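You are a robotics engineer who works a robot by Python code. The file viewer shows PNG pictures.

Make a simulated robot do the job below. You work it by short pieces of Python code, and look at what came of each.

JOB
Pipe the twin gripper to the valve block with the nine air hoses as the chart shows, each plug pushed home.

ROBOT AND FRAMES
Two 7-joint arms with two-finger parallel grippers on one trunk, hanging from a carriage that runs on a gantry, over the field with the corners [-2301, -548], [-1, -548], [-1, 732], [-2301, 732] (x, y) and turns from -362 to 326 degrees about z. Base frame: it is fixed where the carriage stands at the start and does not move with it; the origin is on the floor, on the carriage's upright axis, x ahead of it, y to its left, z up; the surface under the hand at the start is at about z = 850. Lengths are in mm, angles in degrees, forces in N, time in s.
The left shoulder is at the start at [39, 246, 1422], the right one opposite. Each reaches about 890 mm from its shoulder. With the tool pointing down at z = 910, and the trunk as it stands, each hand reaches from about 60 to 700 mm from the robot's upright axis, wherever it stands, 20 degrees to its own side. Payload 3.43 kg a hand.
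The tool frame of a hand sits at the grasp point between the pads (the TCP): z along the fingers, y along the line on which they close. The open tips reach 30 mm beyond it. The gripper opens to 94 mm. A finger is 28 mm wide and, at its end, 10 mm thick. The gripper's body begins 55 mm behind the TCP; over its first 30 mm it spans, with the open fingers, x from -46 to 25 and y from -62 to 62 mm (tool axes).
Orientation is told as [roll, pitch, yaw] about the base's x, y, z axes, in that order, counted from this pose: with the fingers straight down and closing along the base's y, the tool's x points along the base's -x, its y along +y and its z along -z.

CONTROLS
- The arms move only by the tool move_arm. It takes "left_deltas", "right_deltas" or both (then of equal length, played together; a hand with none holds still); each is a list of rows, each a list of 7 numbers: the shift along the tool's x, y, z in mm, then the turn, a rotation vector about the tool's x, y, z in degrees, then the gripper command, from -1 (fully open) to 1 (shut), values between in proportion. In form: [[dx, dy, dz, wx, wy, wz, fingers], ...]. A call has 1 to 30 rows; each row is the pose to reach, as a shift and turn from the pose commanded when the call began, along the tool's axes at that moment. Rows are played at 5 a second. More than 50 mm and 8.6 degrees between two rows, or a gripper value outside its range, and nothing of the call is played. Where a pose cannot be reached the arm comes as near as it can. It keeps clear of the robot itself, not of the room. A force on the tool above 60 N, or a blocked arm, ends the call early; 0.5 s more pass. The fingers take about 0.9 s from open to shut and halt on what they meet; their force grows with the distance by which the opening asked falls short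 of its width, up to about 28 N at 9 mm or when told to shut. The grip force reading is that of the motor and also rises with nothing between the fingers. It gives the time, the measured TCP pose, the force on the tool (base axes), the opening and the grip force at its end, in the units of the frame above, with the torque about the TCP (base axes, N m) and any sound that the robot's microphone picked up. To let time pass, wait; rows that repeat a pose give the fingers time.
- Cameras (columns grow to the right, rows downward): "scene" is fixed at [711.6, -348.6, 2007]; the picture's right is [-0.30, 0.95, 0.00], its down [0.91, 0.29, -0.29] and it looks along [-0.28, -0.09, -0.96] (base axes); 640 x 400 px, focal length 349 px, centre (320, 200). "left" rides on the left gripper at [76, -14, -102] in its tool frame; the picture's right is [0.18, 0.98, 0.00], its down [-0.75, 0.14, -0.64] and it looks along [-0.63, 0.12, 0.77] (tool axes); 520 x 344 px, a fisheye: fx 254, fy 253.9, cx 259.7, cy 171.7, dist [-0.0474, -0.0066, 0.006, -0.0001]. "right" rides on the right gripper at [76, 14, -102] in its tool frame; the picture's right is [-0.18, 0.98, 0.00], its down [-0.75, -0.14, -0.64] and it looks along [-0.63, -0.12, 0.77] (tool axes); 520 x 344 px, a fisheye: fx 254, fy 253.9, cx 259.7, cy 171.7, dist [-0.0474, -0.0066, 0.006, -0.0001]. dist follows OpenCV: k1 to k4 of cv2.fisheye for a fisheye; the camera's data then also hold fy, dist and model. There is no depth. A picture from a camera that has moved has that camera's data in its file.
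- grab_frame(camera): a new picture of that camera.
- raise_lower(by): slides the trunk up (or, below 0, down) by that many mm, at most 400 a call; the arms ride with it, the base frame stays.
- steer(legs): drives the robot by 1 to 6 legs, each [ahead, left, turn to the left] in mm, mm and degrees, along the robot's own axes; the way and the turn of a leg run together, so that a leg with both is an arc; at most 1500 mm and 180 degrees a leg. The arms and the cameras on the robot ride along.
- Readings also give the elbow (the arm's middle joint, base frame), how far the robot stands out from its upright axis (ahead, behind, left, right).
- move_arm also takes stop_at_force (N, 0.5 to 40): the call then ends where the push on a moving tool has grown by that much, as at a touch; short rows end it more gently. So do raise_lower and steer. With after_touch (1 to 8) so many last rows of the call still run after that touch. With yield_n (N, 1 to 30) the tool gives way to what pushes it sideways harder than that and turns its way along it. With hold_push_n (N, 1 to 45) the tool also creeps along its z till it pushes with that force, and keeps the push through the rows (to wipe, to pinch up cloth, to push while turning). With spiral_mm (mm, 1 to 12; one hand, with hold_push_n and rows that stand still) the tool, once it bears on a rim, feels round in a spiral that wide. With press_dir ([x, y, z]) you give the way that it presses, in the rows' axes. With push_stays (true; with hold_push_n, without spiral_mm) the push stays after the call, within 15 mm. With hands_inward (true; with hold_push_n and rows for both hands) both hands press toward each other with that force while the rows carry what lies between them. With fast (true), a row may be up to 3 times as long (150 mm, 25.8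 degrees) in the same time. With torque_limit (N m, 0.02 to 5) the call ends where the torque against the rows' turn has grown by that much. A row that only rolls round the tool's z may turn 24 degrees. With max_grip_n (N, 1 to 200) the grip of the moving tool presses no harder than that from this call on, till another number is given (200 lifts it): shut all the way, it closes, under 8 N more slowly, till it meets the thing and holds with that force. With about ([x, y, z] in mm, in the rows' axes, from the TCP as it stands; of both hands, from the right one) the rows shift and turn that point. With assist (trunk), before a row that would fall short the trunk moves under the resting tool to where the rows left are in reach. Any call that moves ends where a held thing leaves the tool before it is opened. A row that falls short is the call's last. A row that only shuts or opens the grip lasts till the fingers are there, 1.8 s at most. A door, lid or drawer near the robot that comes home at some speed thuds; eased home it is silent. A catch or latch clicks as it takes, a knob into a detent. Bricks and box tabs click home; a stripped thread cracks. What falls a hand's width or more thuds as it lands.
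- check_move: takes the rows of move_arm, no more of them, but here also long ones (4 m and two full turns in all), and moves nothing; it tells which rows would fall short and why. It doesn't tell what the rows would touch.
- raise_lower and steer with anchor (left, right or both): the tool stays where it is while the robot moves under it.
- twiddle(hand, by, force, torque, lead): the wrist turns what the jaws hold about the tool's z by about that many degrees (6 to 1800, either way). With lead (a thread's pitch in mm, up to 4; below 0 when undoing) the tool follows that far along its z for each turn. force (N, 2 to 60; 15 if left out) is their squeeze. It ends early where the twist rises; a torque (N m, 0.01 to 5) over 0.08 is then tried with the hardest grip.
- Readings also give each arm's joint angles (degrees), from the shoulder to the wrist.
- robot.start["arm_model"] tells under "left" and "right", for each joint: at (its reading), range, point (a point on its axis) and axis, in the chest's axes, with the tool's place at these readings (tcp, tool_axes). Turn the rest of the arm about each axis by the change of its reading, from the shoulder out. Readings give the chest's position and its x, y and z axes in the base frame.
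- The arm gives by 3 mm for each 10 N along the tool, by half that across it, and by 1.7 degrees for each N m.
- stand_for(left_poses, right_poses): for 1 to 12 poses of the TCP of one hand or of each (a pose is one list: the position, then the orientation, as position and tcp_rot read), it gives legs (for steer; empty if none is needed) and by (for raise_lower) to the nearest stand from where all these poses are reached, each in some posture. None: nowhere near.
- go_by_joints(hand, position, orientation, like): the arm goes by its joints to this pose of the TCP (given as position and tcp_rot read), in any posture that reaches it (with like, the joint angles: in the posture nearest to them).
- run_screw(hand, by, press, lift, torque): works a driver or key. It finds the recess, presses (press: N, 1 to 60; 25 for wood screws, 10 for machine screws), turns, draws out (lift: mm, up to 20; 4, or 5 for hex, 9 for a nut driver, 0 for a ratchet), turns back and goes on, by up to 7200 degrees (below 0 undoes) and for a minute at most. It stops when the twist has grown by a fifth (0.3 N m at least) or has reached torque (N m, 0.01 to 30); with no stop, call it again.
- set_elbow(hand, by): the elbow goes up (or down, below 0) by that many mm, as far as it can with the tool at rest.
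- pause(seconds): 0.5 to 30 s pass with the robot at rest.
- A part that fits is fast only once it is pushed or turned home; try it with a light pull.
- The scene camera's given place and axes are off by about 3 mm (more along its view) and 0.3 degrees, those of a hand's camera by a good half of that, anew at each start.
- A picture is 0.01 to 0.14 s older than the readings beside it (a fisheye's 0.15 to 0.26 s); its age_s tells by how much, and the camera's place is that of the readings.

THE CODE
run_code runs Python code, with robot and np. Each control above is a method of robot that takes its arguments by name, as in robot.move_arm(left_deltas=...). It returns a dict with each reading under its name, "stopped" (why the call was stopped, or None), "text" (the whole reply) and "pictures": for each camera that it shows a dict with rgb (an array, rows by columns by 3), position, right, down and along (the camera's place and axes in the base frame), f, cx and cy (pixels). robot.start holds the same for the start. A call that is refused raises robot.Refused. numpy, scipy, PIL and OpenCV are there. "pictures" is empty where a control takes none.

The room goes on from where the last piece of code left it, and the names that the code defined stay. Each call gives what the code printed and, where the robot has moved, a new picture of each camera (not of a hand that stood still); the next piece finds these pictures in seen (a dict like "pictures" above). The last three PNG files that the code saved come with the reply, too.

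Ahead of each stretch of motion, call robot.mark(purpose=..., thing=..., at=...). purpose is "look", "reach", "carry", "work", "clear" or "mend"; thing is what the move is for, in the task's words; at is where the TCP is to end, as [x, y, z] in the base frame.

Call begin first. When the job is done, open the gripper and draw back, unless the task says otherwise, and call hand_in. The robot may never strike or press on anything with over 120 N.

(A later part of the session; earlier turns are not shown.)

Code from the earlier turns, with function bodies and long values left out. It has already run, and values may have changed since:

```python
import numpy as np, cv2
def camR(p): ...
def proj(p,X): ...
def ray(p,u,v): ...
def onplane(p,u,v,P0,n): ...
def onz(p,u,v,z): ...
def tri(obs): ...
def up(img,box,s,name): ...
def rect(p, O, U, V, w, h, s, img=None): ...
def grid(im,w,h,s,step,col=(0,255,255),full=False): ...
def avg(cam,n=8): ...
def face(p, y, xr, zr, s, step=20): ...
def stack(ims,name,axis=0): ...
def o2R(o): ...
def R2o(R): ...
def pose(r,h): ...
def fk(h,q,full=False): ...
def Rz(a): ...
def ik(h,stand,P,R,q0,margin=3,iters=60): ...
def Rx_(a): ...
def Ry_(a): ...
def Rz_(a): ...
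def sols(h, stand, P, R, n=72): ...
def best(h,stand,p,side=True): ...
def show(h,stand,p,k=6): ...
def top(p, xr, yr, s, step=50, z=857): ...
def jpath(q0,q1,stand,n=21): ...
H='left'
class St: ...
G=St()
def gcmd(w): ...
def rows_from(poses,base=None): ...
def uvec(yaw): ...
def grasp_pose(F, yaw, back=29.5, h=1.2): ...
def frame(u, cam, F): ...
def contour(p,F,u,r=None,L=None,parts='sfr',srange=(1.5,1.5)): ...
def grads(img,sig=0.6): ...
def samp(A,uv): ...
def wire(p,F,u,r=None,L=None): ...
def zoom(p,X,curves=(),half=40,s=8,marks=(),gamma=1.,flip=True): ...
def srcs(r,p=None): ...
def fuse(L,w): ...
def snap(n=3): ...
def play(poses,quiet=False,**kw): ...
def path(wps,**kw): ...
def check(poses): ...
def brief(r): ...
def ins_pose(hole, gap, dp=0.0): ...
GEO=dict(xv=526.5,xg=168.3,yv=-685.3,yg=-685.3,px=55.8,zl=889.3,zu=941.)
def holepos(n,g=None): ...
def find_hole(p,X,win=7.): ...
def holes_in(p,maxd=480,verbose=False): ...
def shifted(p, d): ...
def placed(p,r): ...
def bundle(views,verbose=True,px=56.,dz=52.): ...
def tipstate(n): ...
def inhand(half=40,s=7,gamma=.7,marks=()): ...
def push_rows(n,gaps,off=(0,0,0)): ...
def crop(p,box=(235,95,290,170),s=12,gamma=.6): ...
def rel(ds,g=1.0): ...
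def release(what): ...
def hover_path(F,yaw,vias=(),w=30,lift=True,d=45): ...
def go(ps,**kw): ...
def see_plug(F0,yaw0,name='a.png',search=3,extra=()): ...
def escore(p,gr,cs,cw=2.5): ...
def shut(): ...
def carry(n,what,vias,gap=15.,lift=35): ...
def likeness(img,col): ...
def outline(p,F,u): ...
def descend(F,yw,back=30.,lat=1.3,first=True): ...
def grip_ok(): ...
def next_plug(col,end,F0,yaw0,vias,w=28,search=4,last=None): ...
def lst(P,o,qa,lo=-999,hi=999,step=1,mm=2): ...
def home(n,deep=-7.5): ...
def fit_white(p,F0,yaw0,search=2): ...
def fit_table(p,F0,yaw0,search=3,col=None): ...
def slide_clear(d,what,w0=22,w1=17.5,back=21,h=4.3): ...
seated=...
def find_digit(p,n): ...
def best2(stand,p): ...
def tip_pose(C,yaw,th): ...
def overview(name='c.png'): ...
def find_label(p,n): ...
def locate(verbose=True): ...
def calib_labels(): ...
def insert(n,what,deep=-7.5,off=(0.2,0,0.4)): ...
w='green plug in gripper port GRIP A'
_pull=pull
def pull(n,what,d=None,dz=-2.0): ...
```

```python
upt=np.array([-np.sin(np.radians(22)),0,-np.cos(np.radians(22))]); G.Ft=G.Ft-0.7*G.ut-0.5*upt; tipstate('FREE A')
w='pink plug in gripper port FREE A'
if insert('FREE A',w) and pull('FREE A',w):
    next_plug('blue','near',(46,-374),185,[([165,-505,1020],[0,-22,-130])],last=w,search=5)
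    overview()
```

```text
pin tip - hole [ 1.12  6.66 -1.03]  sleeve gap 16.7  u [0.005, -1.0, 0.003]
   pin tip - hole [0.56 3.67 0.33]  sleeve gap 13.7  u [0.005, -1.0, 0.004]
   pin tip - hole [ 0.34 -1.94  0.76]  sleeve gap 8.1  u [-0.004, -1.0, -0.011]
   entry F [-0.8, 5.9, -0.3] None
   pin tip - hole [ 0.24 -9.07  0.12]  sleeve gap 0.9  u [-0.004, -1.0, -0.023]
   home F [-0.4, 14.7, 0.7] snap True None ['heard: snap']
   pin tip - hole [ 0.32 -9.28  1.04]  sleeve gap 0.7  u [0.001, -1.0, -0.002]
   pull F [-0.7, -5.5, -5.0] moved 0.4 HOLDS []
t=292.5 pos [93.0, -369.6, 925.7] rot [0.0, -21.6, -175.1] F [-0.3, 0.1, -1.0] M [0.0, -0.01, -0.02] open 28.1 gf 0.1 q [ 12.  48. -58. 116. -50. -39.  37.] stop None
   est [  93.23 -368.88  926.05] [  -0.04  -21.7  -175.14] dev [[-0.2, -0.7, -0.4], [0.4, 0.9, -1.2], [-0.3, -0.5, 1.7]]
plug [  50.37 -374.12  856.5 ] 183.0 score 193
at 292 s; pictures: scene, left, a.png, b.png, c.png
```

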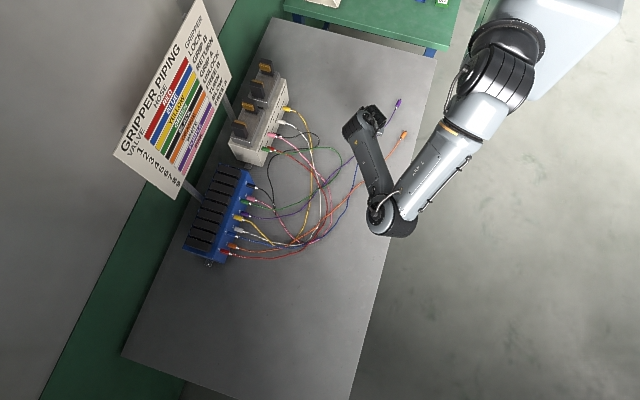

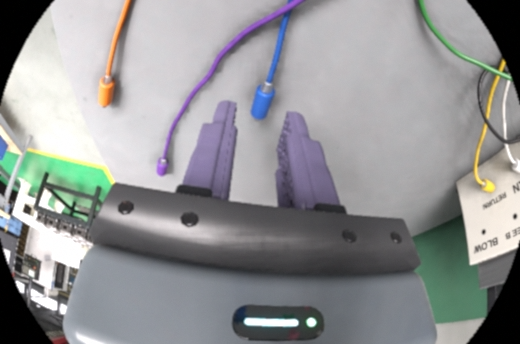

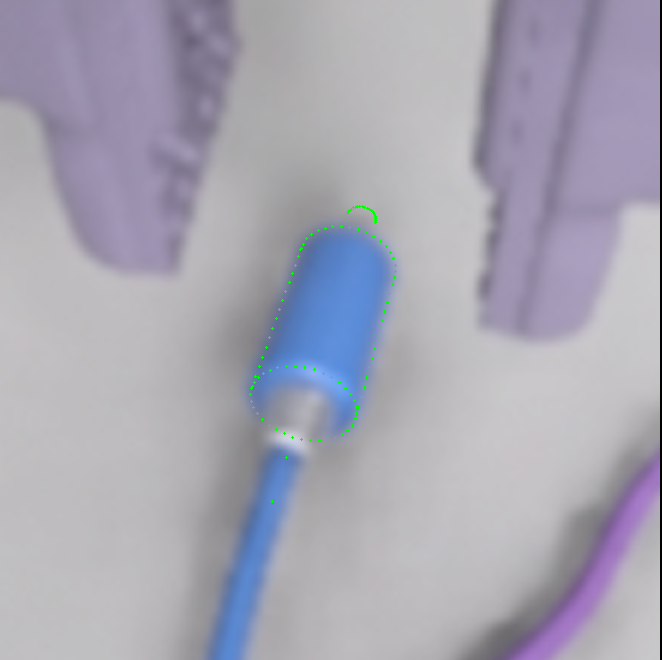

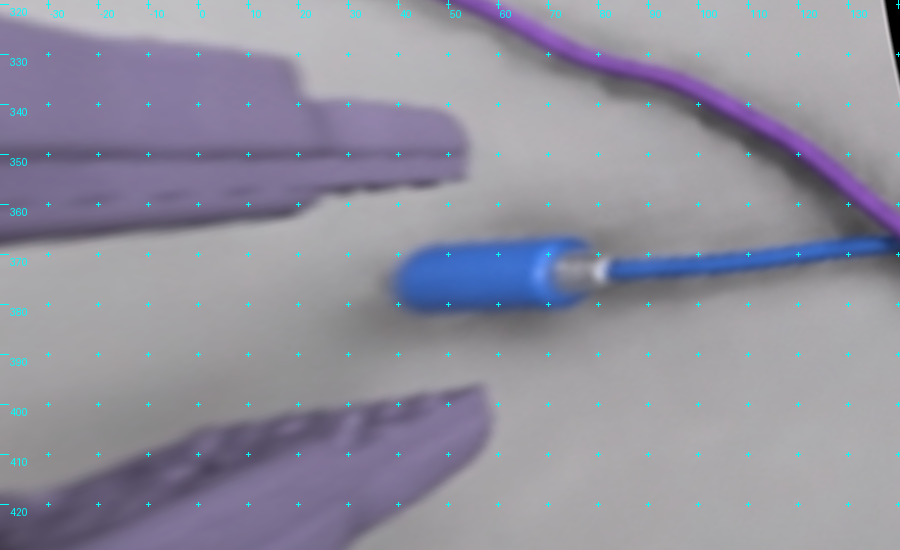

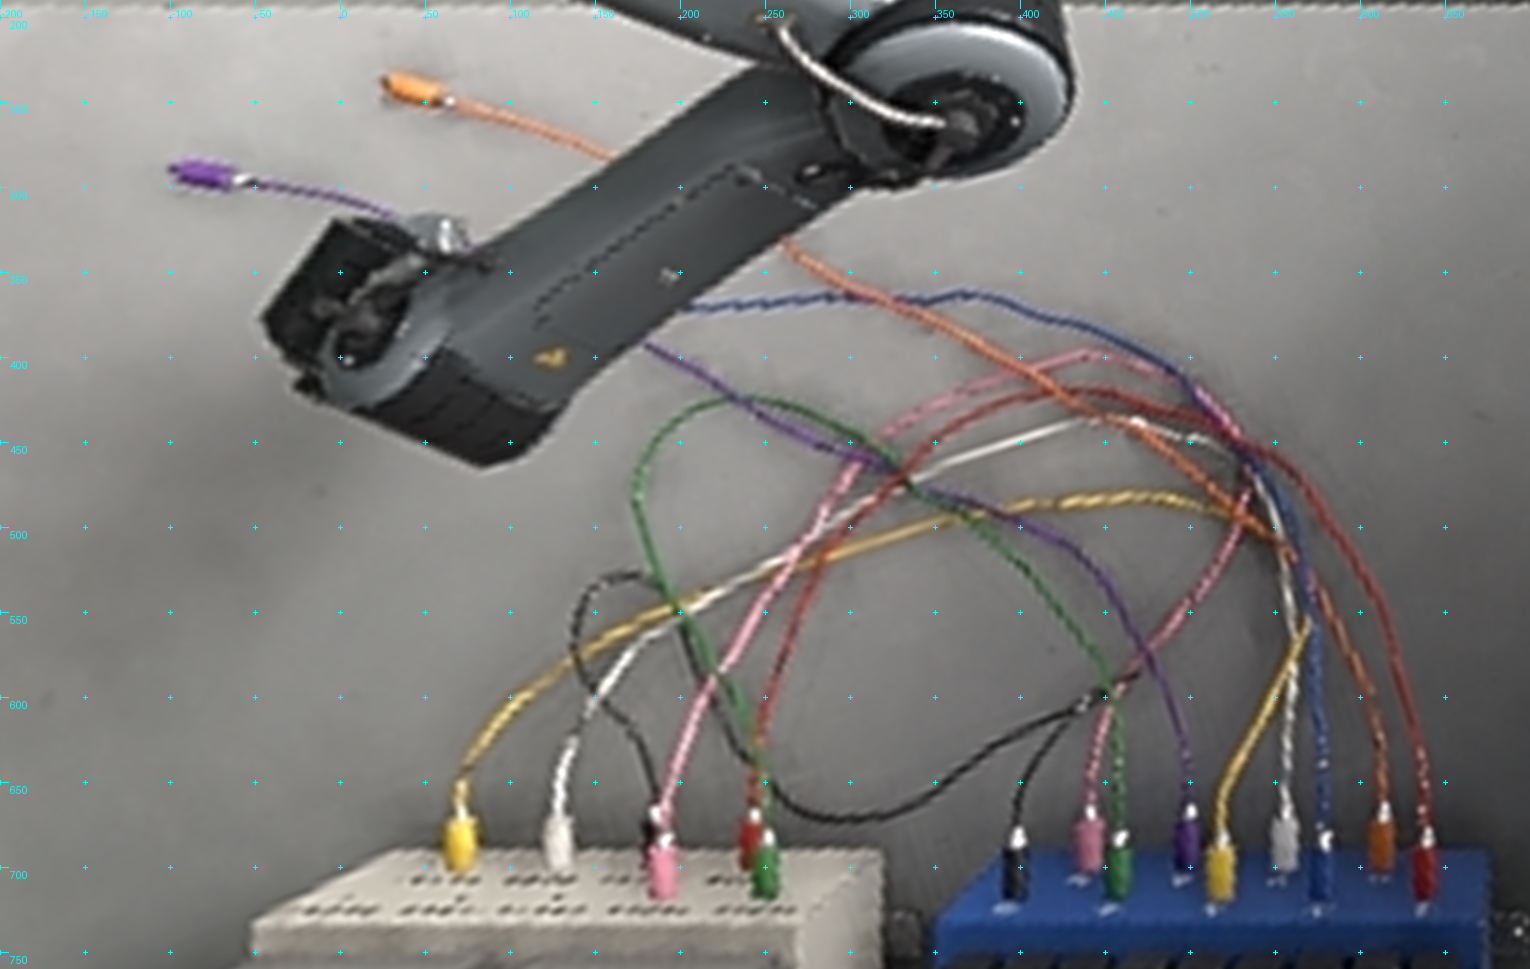

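```python
if descend(G.F,G.yw+0.7,back=30.5) and grip_ok():
    carry('GRIP B','blue hose plug to gripper port GRIP B',[([135,-490,995],[0,-22,-130])])
    stack(seated(G.loc,['FREE A','GRIP A','TURN']),'b.png',1); overview()
```

```text
touch z 882.9 (nominal 883.1) [-0.7, -0.6, -0.3] True
in tool [-17.47  -0.87  35.94] yaw diff -0.2 back 31.4 dz 0.5
shut: opening 12.4 force 27.3 [-0.5, 0.4, 0.0]
t=300.2 pos [170.7, -642.1, 966.0] rot [-0.4, -21.6, -89.8] F [0.7, -0.3, 0.3] M [-0.01, 0.0, -0.03] open 12.4 gf 27.8 q [ 27.  33. -41.  89. -58. -57. 102.] stop None
   est [ 171.63 -643.12  965.88] [ -0.37 -21.6  -89.81] dev [[-0.9, 1.0, 0.1], [-0.0, -0.7, -0.4], [0.7, 0.2, 0.4]]
   located by ['FREE B', 'BLOW'] print [5, 9, 'GRIP A', 'BLOW', 'RETURN'] shift [-0.76  0.63 -0.42  0.09 -0.08  0.14] res 0.25
   pin tip - hole [ 1.52  5.54 -1.35]  sleeve gap 15.5  u [0.003, -1.0, -0.003]
at 300 s; pictures: scene, left, a.png, b.png, c.png
```

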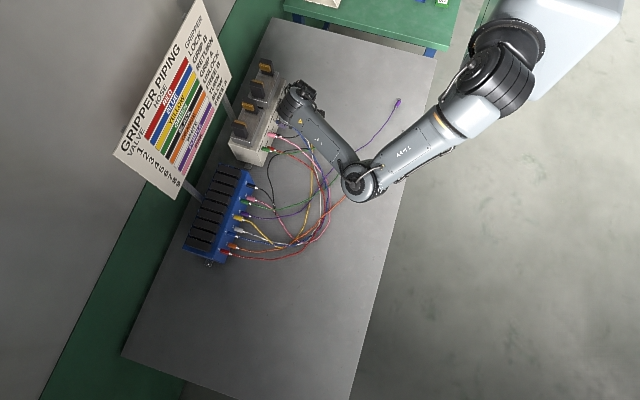

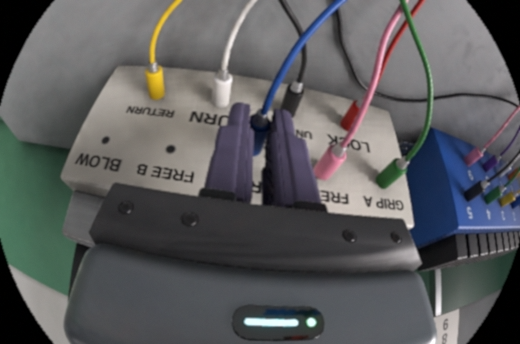

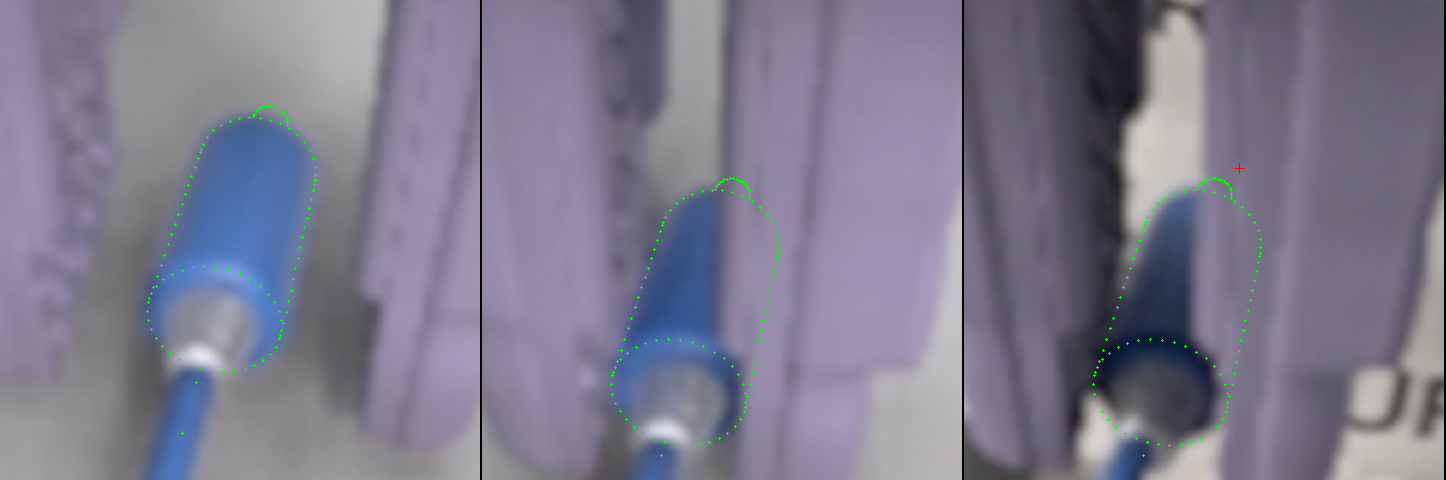

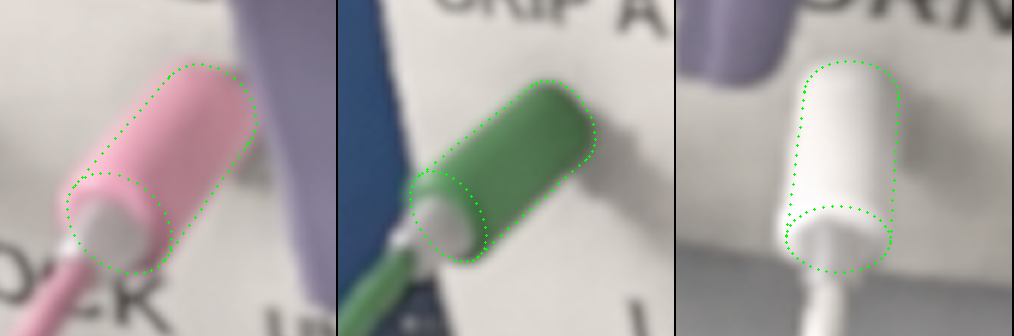

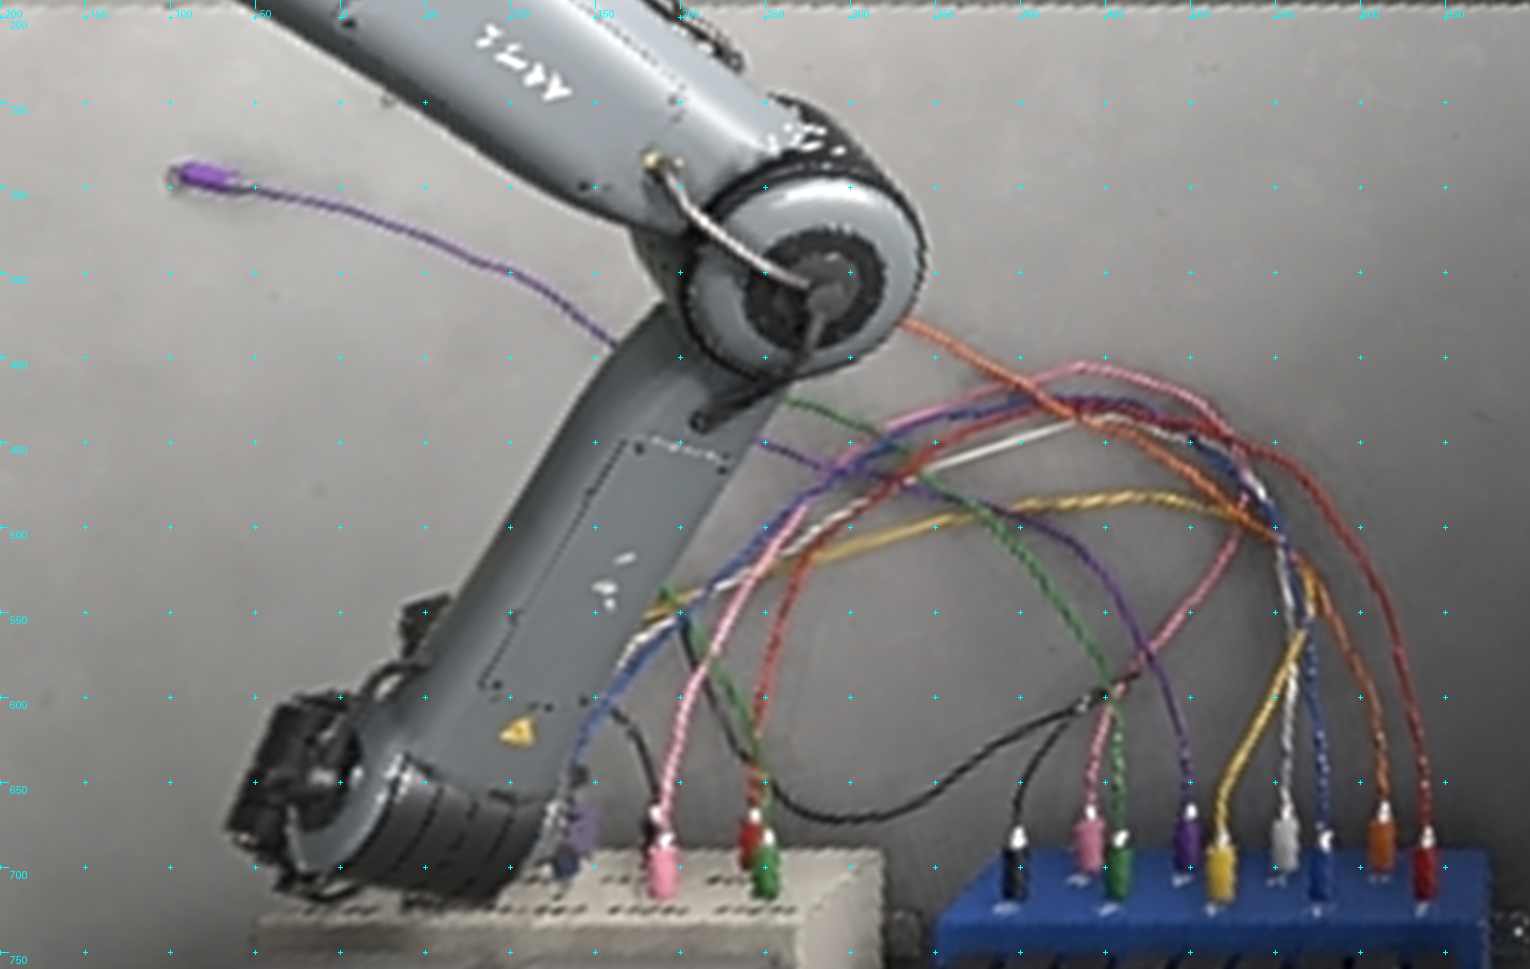

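```python
w='blue plug in gripper port GRIP B'
if insert('GRIP B',w) and pull('GRIP B',w):
    next_plug('orange','near',(31,-235),163,[([120,-450,1010],[0,-22,-140])],last=w,search=6)
    overview()
```

```text
pin tip - hole [0.35 2.68 1.35]  sleeve gap 12.7  u [0.004, -1.0, -0.002]
   pin tip - hole [ 0.39 -1.49  0.02]  sleeve gap 8.5  u [-0.005, -1.0, -0.005]
   entry F [-0.2, 4.7, 0.3] None
   pin tip - hole [ 0.3  -9.44 -0.7 ]  sleeve gap 0.6  u [-0.006, -1.0, -0.017]
   home F [1.5, 14.2, 3.0] snap True None ['heard: snap']
   pin tip - hole [ 0.38 -9.77 -0.35]  sleeve gap 0.2  u [-0.0, -1.0, 0.003]
   pull F [0.6, -7.4, -5.3] moved 0.2 HOLDS []
t=309.6 pos [76.9, -248.9, 924.7] rot [0.0, -22.2, 162.8] F [0.7, -0.3, 0.2] M [0.03, -0.03, -0.03] open 28.2 gf 0.1 q [  0.  46. -60. 122. -50. -46.  17.] stop None
   est [  77.01 -248.05  925.16] [  0.05 -22.2  162.77] dev [[-0.1, -0.9, -0.5], [0.3, 0.8, 0.4], [-0.3, -0.4, -0.2]]
plug [  32.38 -233.31  856.5 ] 161.2 score 192
at 310 s; pictures: scene, left, a.png, b.png, c.png
```

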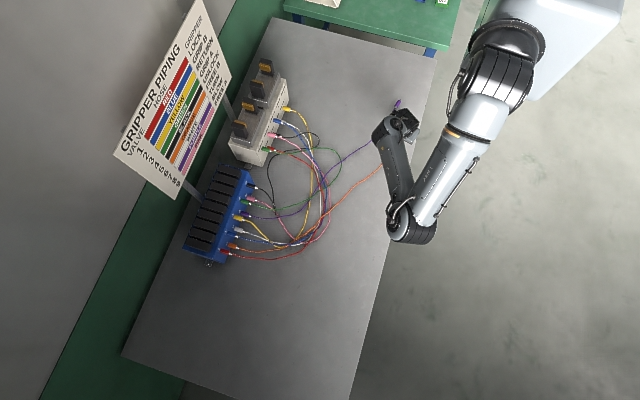

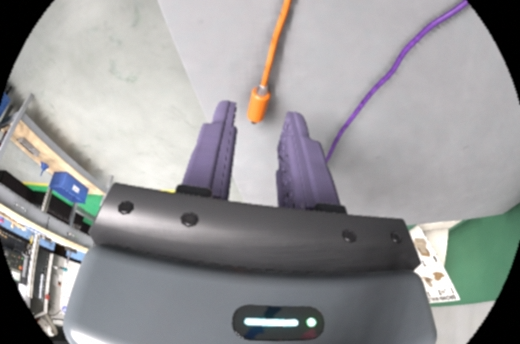

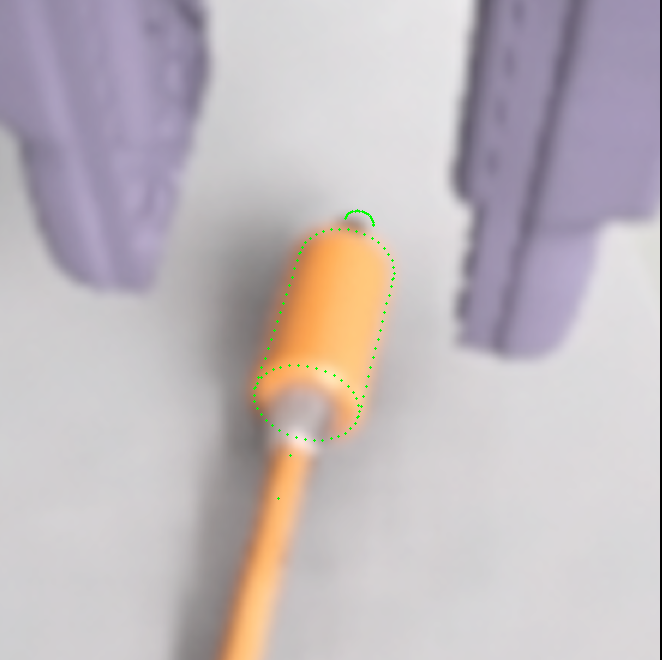

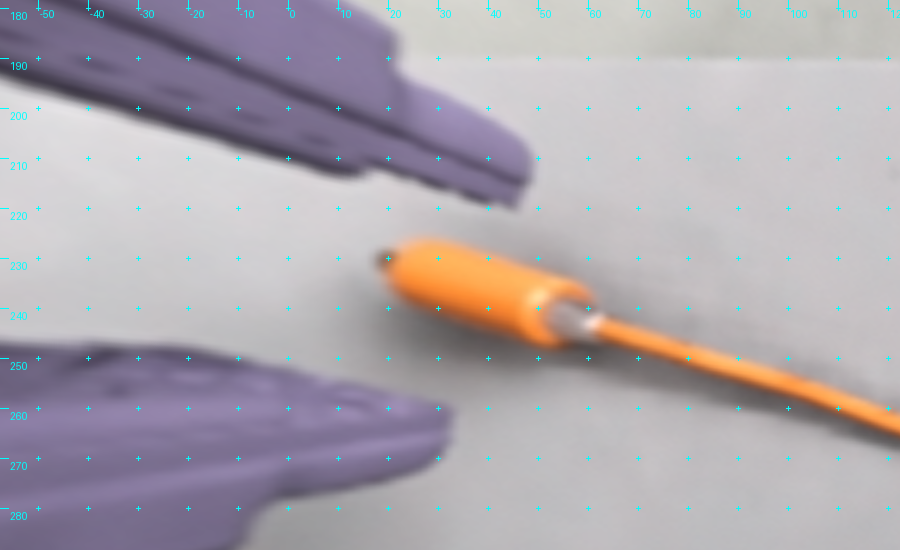

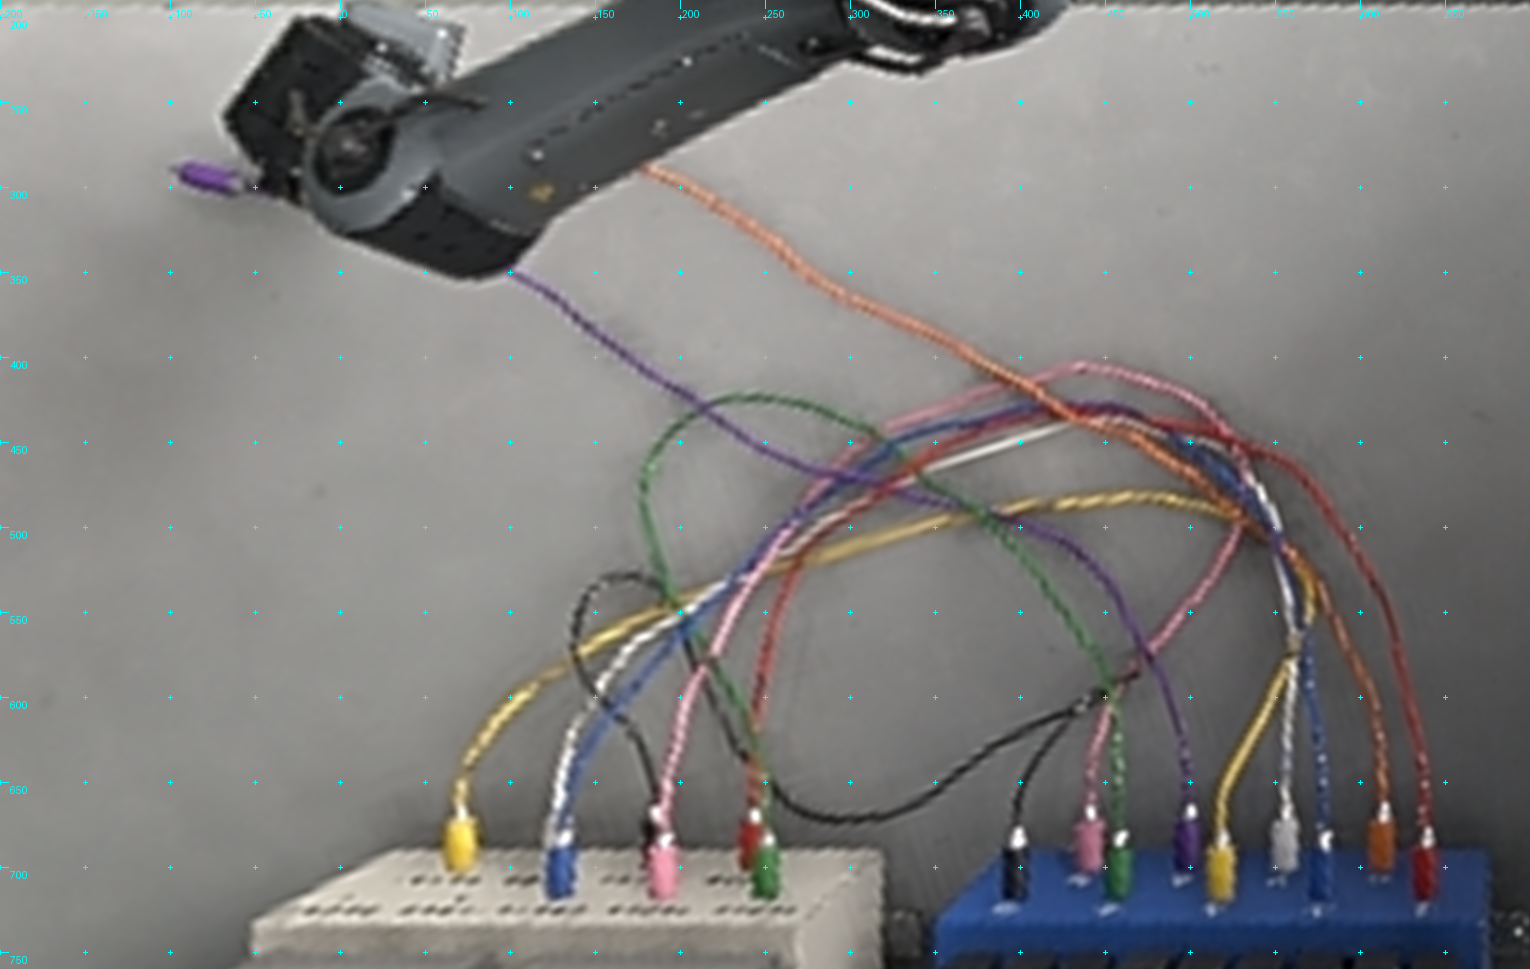

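```python
if descend(G.F,G.yw+0.5,back=30.3) and grip_ok():
    carry('FREE B','orange hose plug to gripper port FREE B',[([112,-430,1000],[0,-22,-140])])
    stack(seated(G.loc,['GRIP B','FREE A','RETURN']),'b.png',1); overview()
```

```text
touch z 883.7 (nominal 883.1) [-0.3, -0.3, 0.4] True
in tool [-15.23  -1.96  35.09] yaw diff 0.5 back 29.0 dz -0.2
shut: opening 12.6 force 28.0 [-0.4, -0.2, 0.2]
t=318.0 pos [113.9, -646.1, 966.8] rot [0.0, -22.0, -90.1] F [-0.2, -0.9, 0.1] M [0.0, -0.02, 0.03] open 12.6 gf 28.7 q [ 27.  25. -39.  86. -56. -65.  98.] stop None
   est [ 113.22 -645.21  967.94] [ -0.   -22.03 -90.11] dev [[0.7, -0.9, -1.1], [-0.2, 1.0, 0.8], [-0.2, -0.6, -0.2]]
   located by ['BLOW'] print ['GRIP A', 'FREE A'] shift [ 0.02  1.55 -0.95  0.1  -0.07  0.14] res 0.04
   pin tip - hole [-0.08  6.57  0.39]  sleeve gap 16.6  u [0.001, -1.0, 0.004]
at 318 s; pictures: scene, left, a.png, b.png, c.png
```

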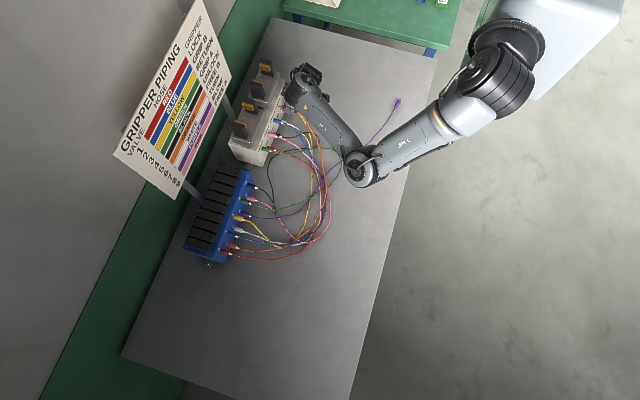

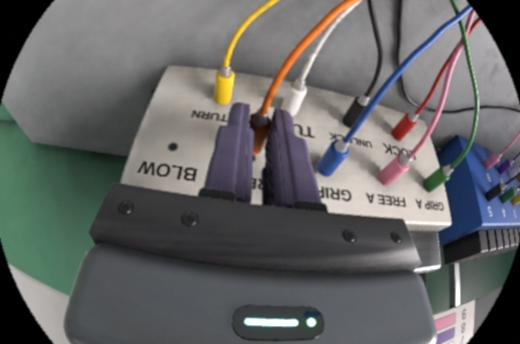

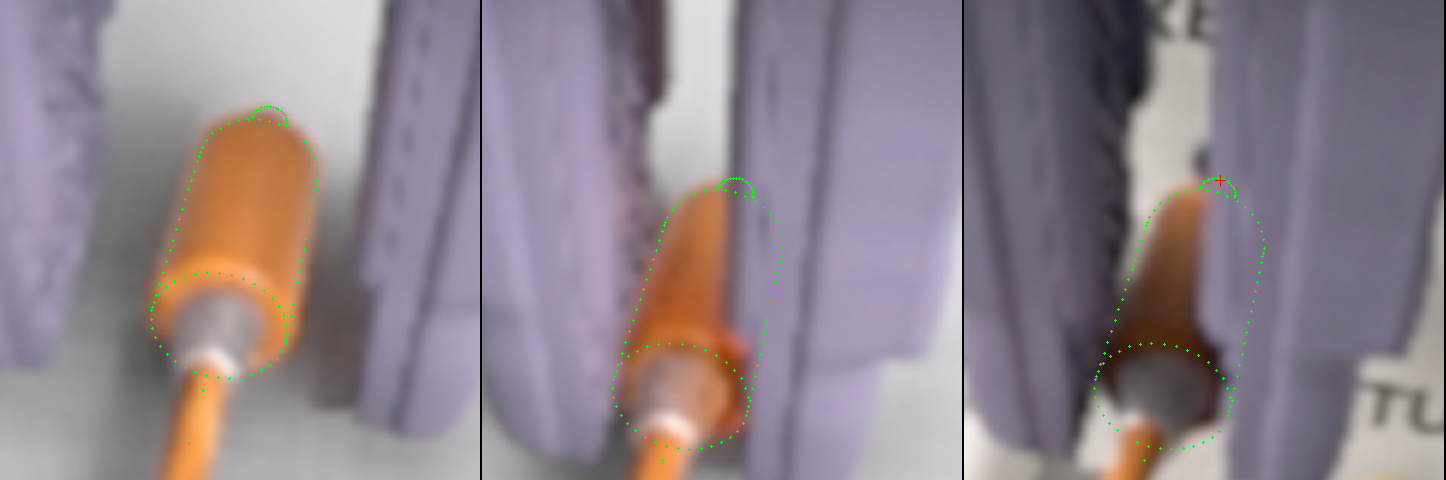

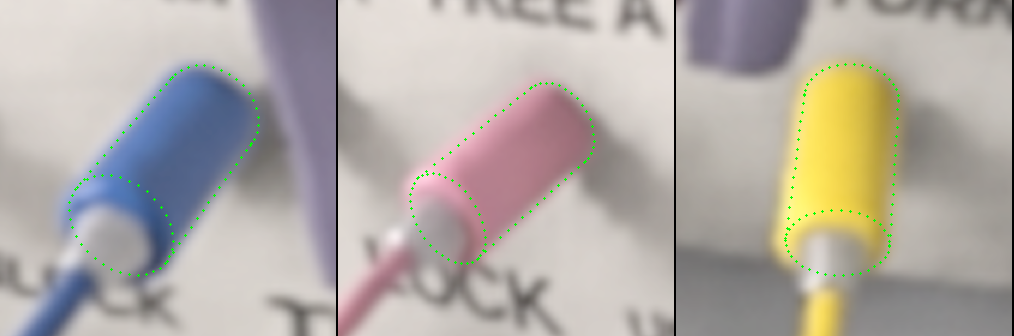

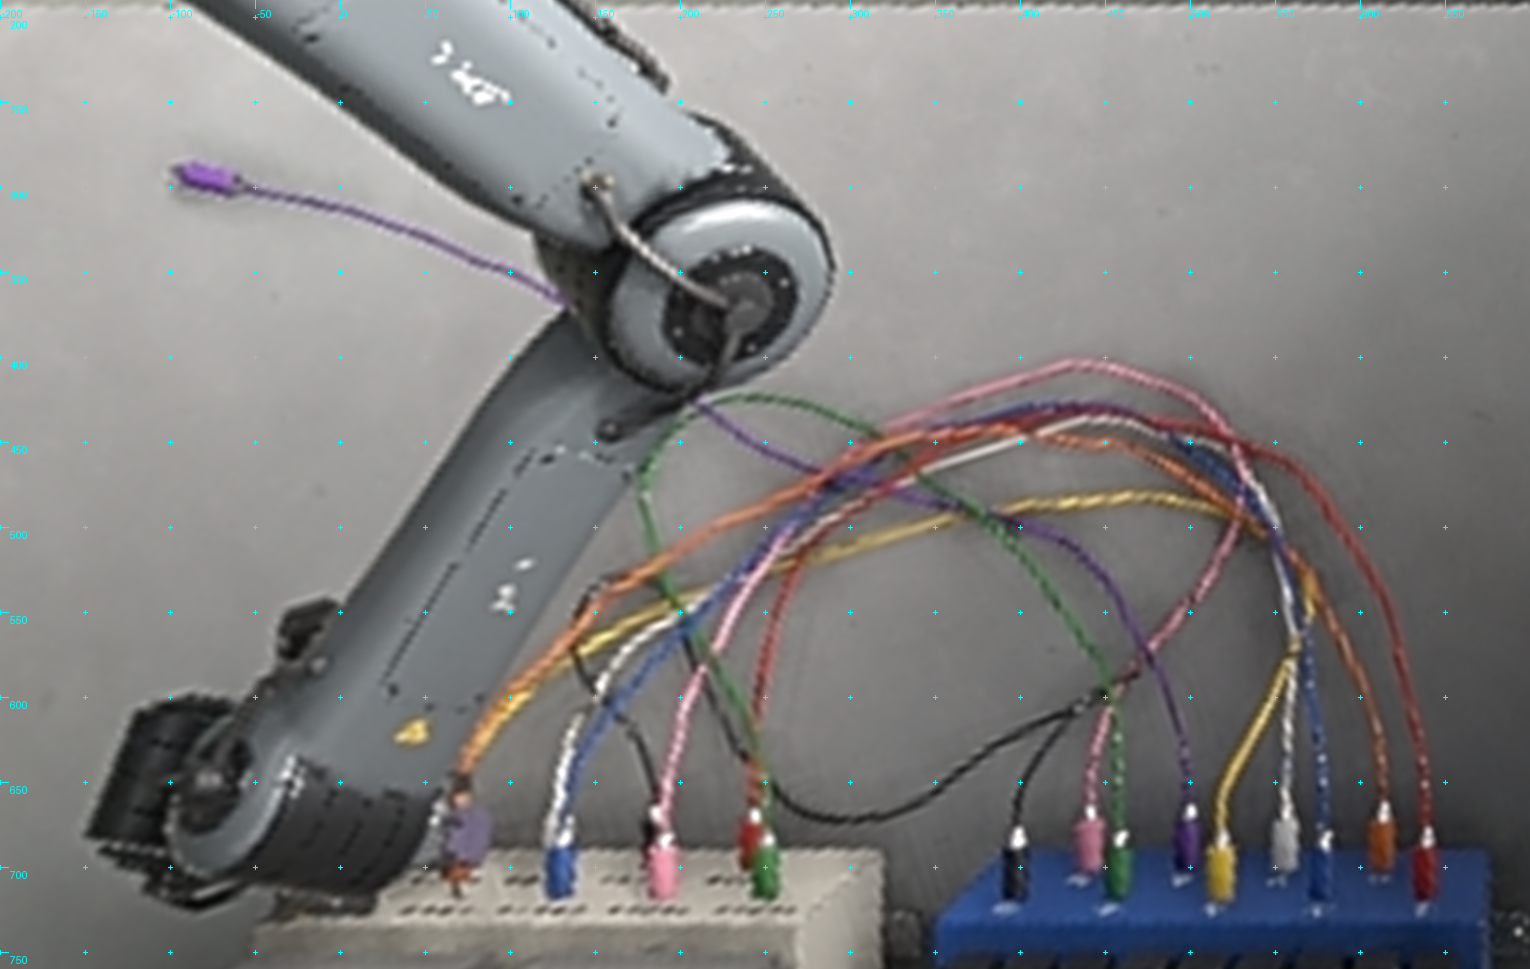

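```python
G.Ft=G.Ft+1.4*G.ut
pk=G.pick; T,R=pk['tool']
pr=G.log[-3][1]; T0,R0_=pr['tool']
stack([zoom(pk,T+R@G.Ft,wire(pk,T+R@G.Ft,R@G.ut),half=45,s=8,gamma=.7)[150:,130:560],inhand(half=45,s=8,gamma=.55,marks=[holepos('FREE B')])[150:,130:560]],'a.png',1)
stack([crop(pk,s=9),crop(G.p,s=9)],'b.png',1); tipstate('FREE B')
```

```text
pin tip - hole [-0.08  5.17  0.4 ]  sleeve gap 15.2  u [0.001, -1.0, 0.004]
at 318 s; pictures: a.png, b.png
```

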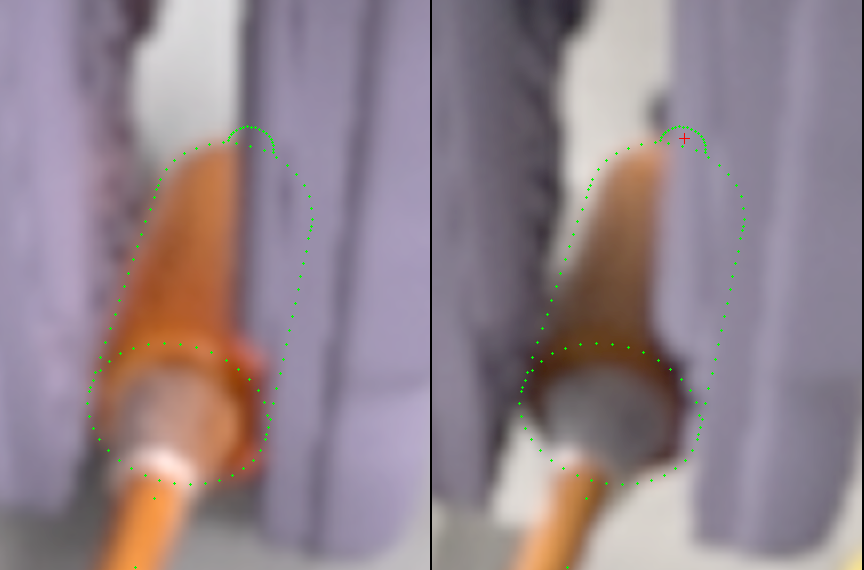

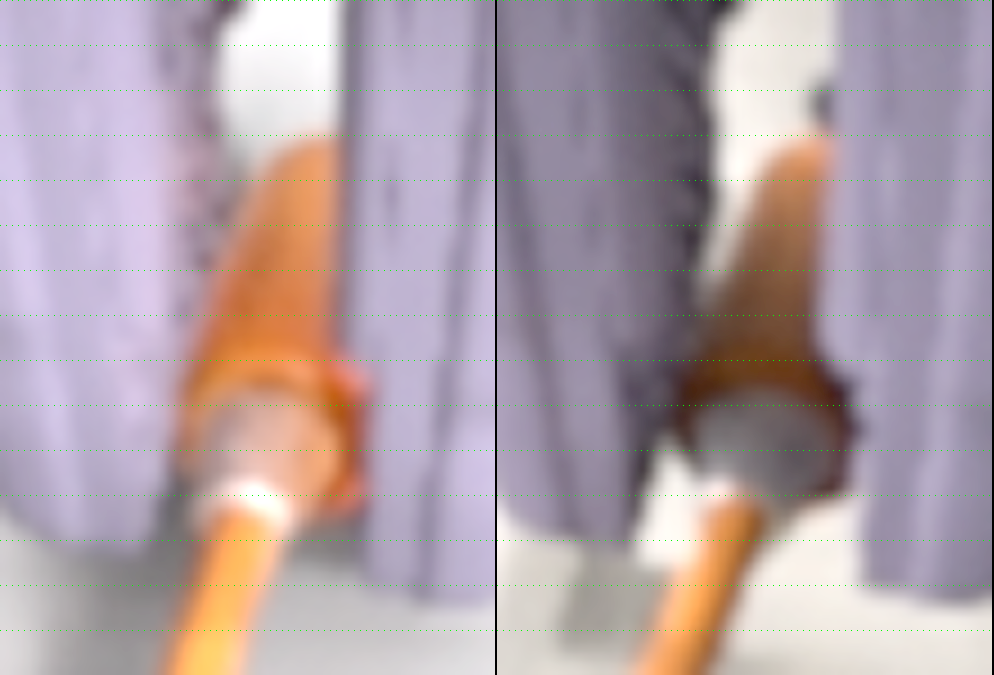

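```python
w='orange plug in gripper port FREE B'
if insert('FREE B',w,off=(0.2,0,0.6)) and pull('FREE B',w):
    next_plug('purple','near',(-92,-287),168,[([50,-480,1010],[0,-22,-138])],last=w,search=6)
    overview()
```

```text
pin tip - hole [ 0.73 -1.86  1.03]  sleeve gap 8.1  u [-0.001, -1.0, -0.011]
   entry F [1.5, 7.5, 1.6] None
   pin tip - hole [ 0.28 -7.72  0.68]  sleeve gap 2.3  u [-0.004, -1.0, -0.026]
   home F [0.9, 23.0, 5.9] snap True None ['heard: snap']
   pin tip - hole [ 0.33 -7.81  0.76]  sleeve gap 2.2  u [-0.0, -1.0, -0.003]
   pull F [-1.4, -7.8, -5.7] moved 0.5 HOLDS []
t=326.4 pos [-48.5, -296.2, 923.5] rot [-0.2, -21.9, 167.9] F [-0.5, 0.4, -0.5] M [0.01, -0.03, 0.01] open 27.4 gf 0.1 q [ 18.  26. -72. 108. -57. -50.  37.] stop None
   est [ -48.57 -295.97  924.58] [ -0.22 -21.87 168.04] dev [[0.1, -0.2, -1.1], [0.0, 0.6, -0.2], [-0.1, -0.5, 0.9]]
plug [ -90.6  -285.53  856.5 ] 164.5 score 153
at 326 s; pictures: scene, left, a.png, b.png, c.png
```

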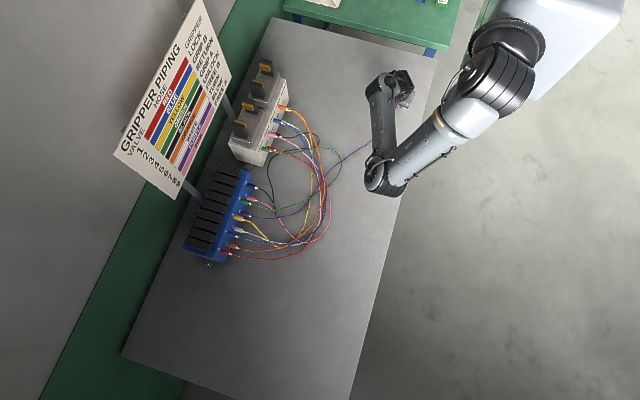

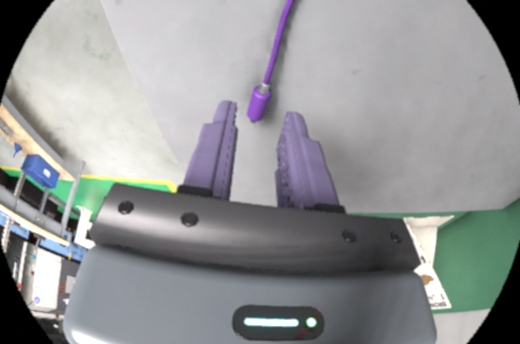

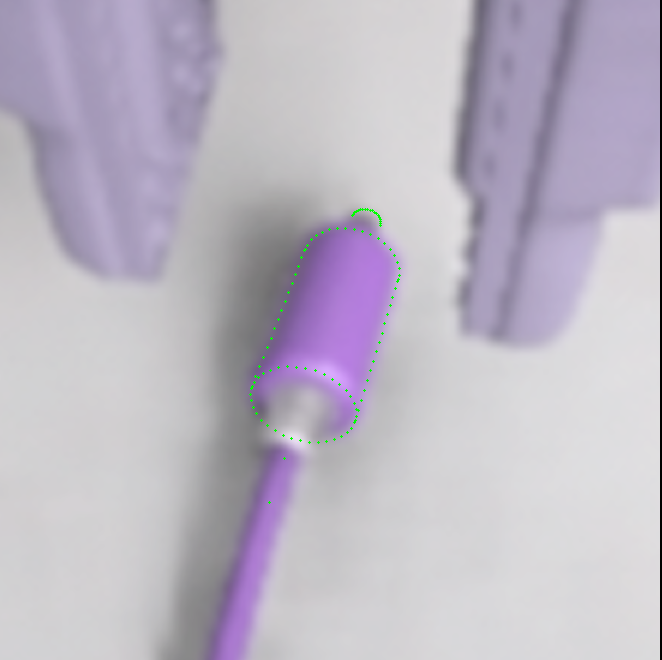

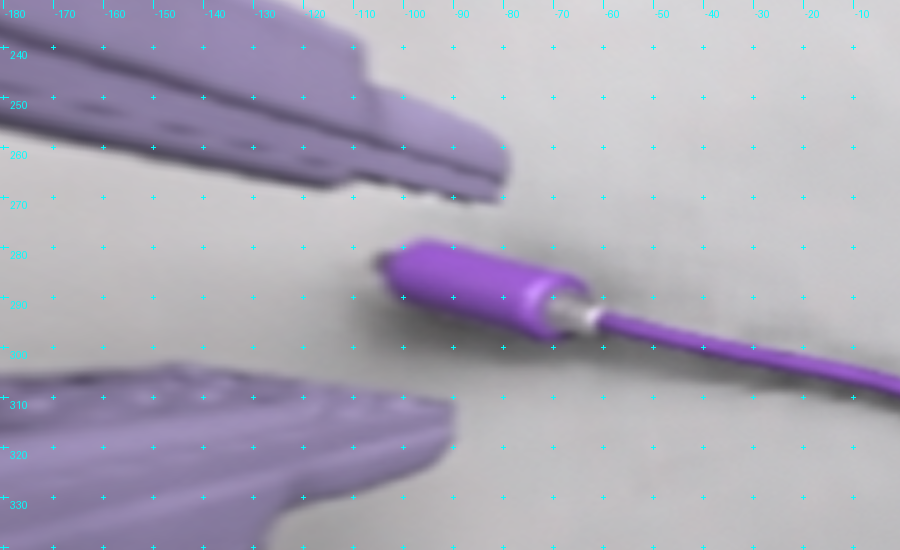

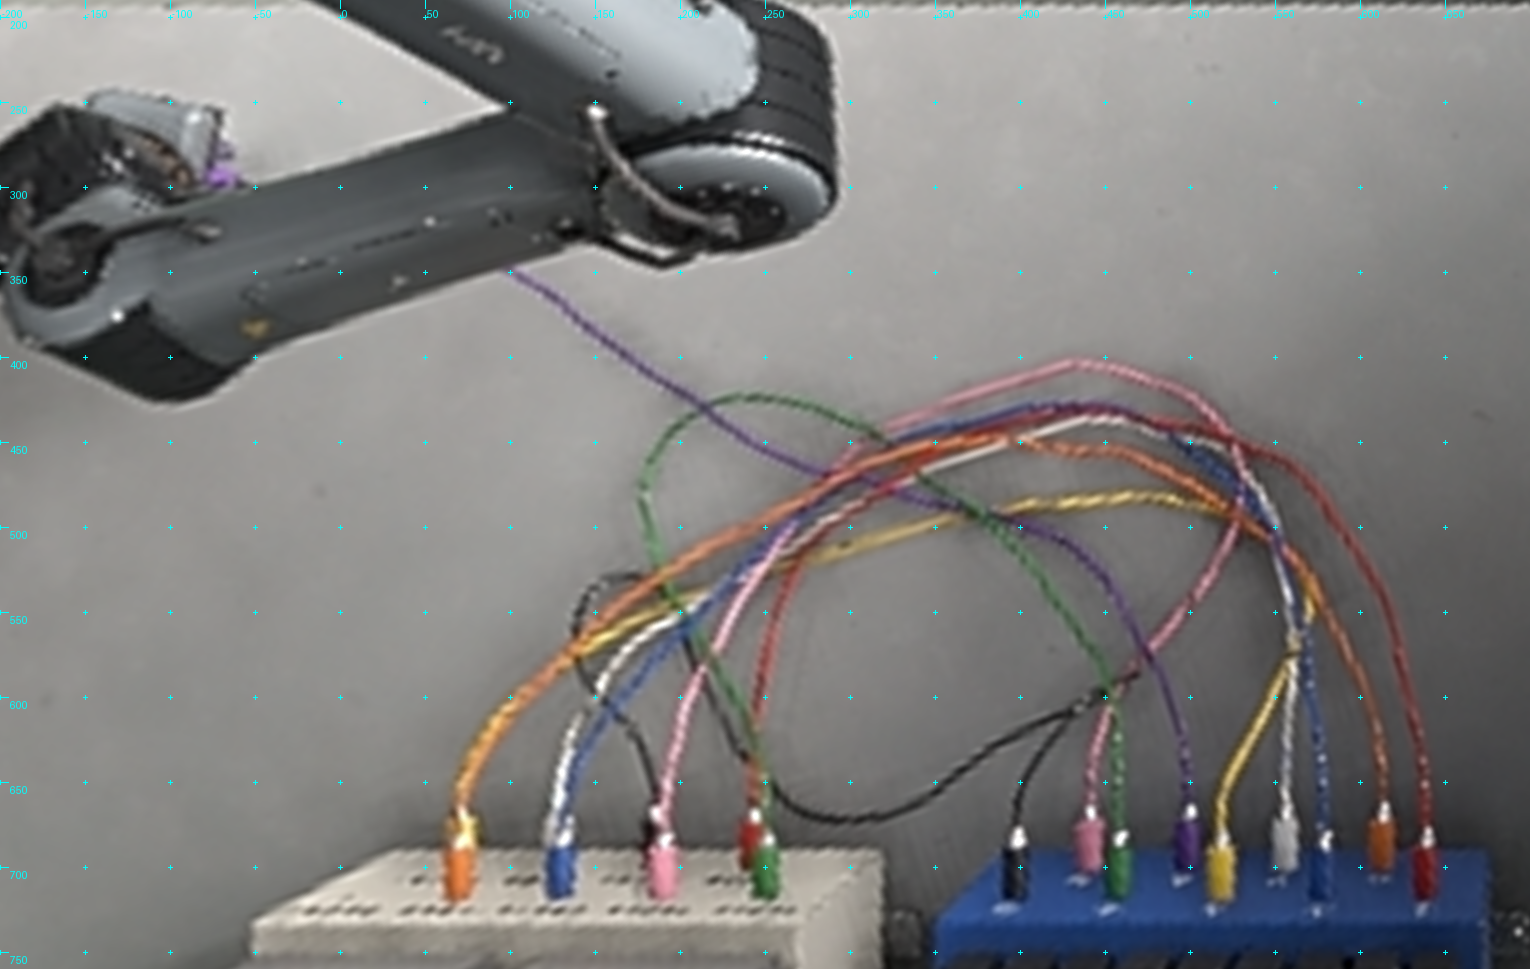

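```python
dn=G.done; G.done=set(range(1,10)); calib_labels(); G.done=dn
if descend(G.F,G.yw+0.5,back=30.3) and grip_ok():
    carry('BLOW','purple hose plug to gripper port BLOW',[([30,-460,1000],[0,-22,-138])])
    stack(seated(G.loc,['FREE B','GRIP B','RETURN']),'b.png',1); face(G.loc,GEO['yg'],(10,330),(840,1000),4,10).save('c.png')
```

```text
GRIP A 28 [ 1.78  0.   19.44] [0.41 0.   0.07]
FREE A 10 [ 2.09  0.   19.38] [0.35 0.   0.04]
GRIP B 11 [ 0.87  0.   19.56] [0.2  0.   0.03]
FREE B 22 [ 1.15  0.   19.56] [0.21 0.   0.06]
BLOW 19 [ 0.58  0.   19.28] [0.16 0.   0.06]
LOCK 34 [-0.21  0.   19.07] [0.41 0.   0.06]
UNLOCK 18 [ 0.82  0.   19.2 ] [0.33 0.   0.07]
TURN 18 [-1.04  0.   19.65] [0.17 0.   0.07]
RETURN 29 [ 0.46  0.   19.7 ] [0.22 0.   0.1 ]
touch z 883.8 (nominal 883.1) [0.2, 0.1, -0.2] True
in tool [-16.52  -1.7   35.68] yaw diff 0.7 back 30.4 dz -0.4
shut: opening 12.6 force 28.0 [0.1, 0.3, -0.5]
t=334.5 pos [57.0, -643.8, 967.2] rot [-0.2, -22.0, -89.9] F [-0.4, 0.6, 0.1] M [-0.01, 0.01, -0.01] open 12.6 gf 27.8 q [ 30.  19. -44.  82. -54. -68. 100.] stop None
   est [  56.59 -643.75  967.62] [ -0.09 -21.93 -89.99] dev [[0.4, -0.0, -0.4], [0.4, 0.5, 0.1], [-0.8, -0.5, 0.1]]
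   located by [] print ['GRIP A', 'FREE A', 'GRIP B'] shift [ 0.01 -0.08 -0.52  0.08 -0.07  0.09] res 0.08
   pin tip - hole [-0.73  5.03  0.36]  sleeve gap 15.0  u [0.001, -1.0, -0.0]
at 334 s; pictures: scene, left, a.png, b.png, c.png
```

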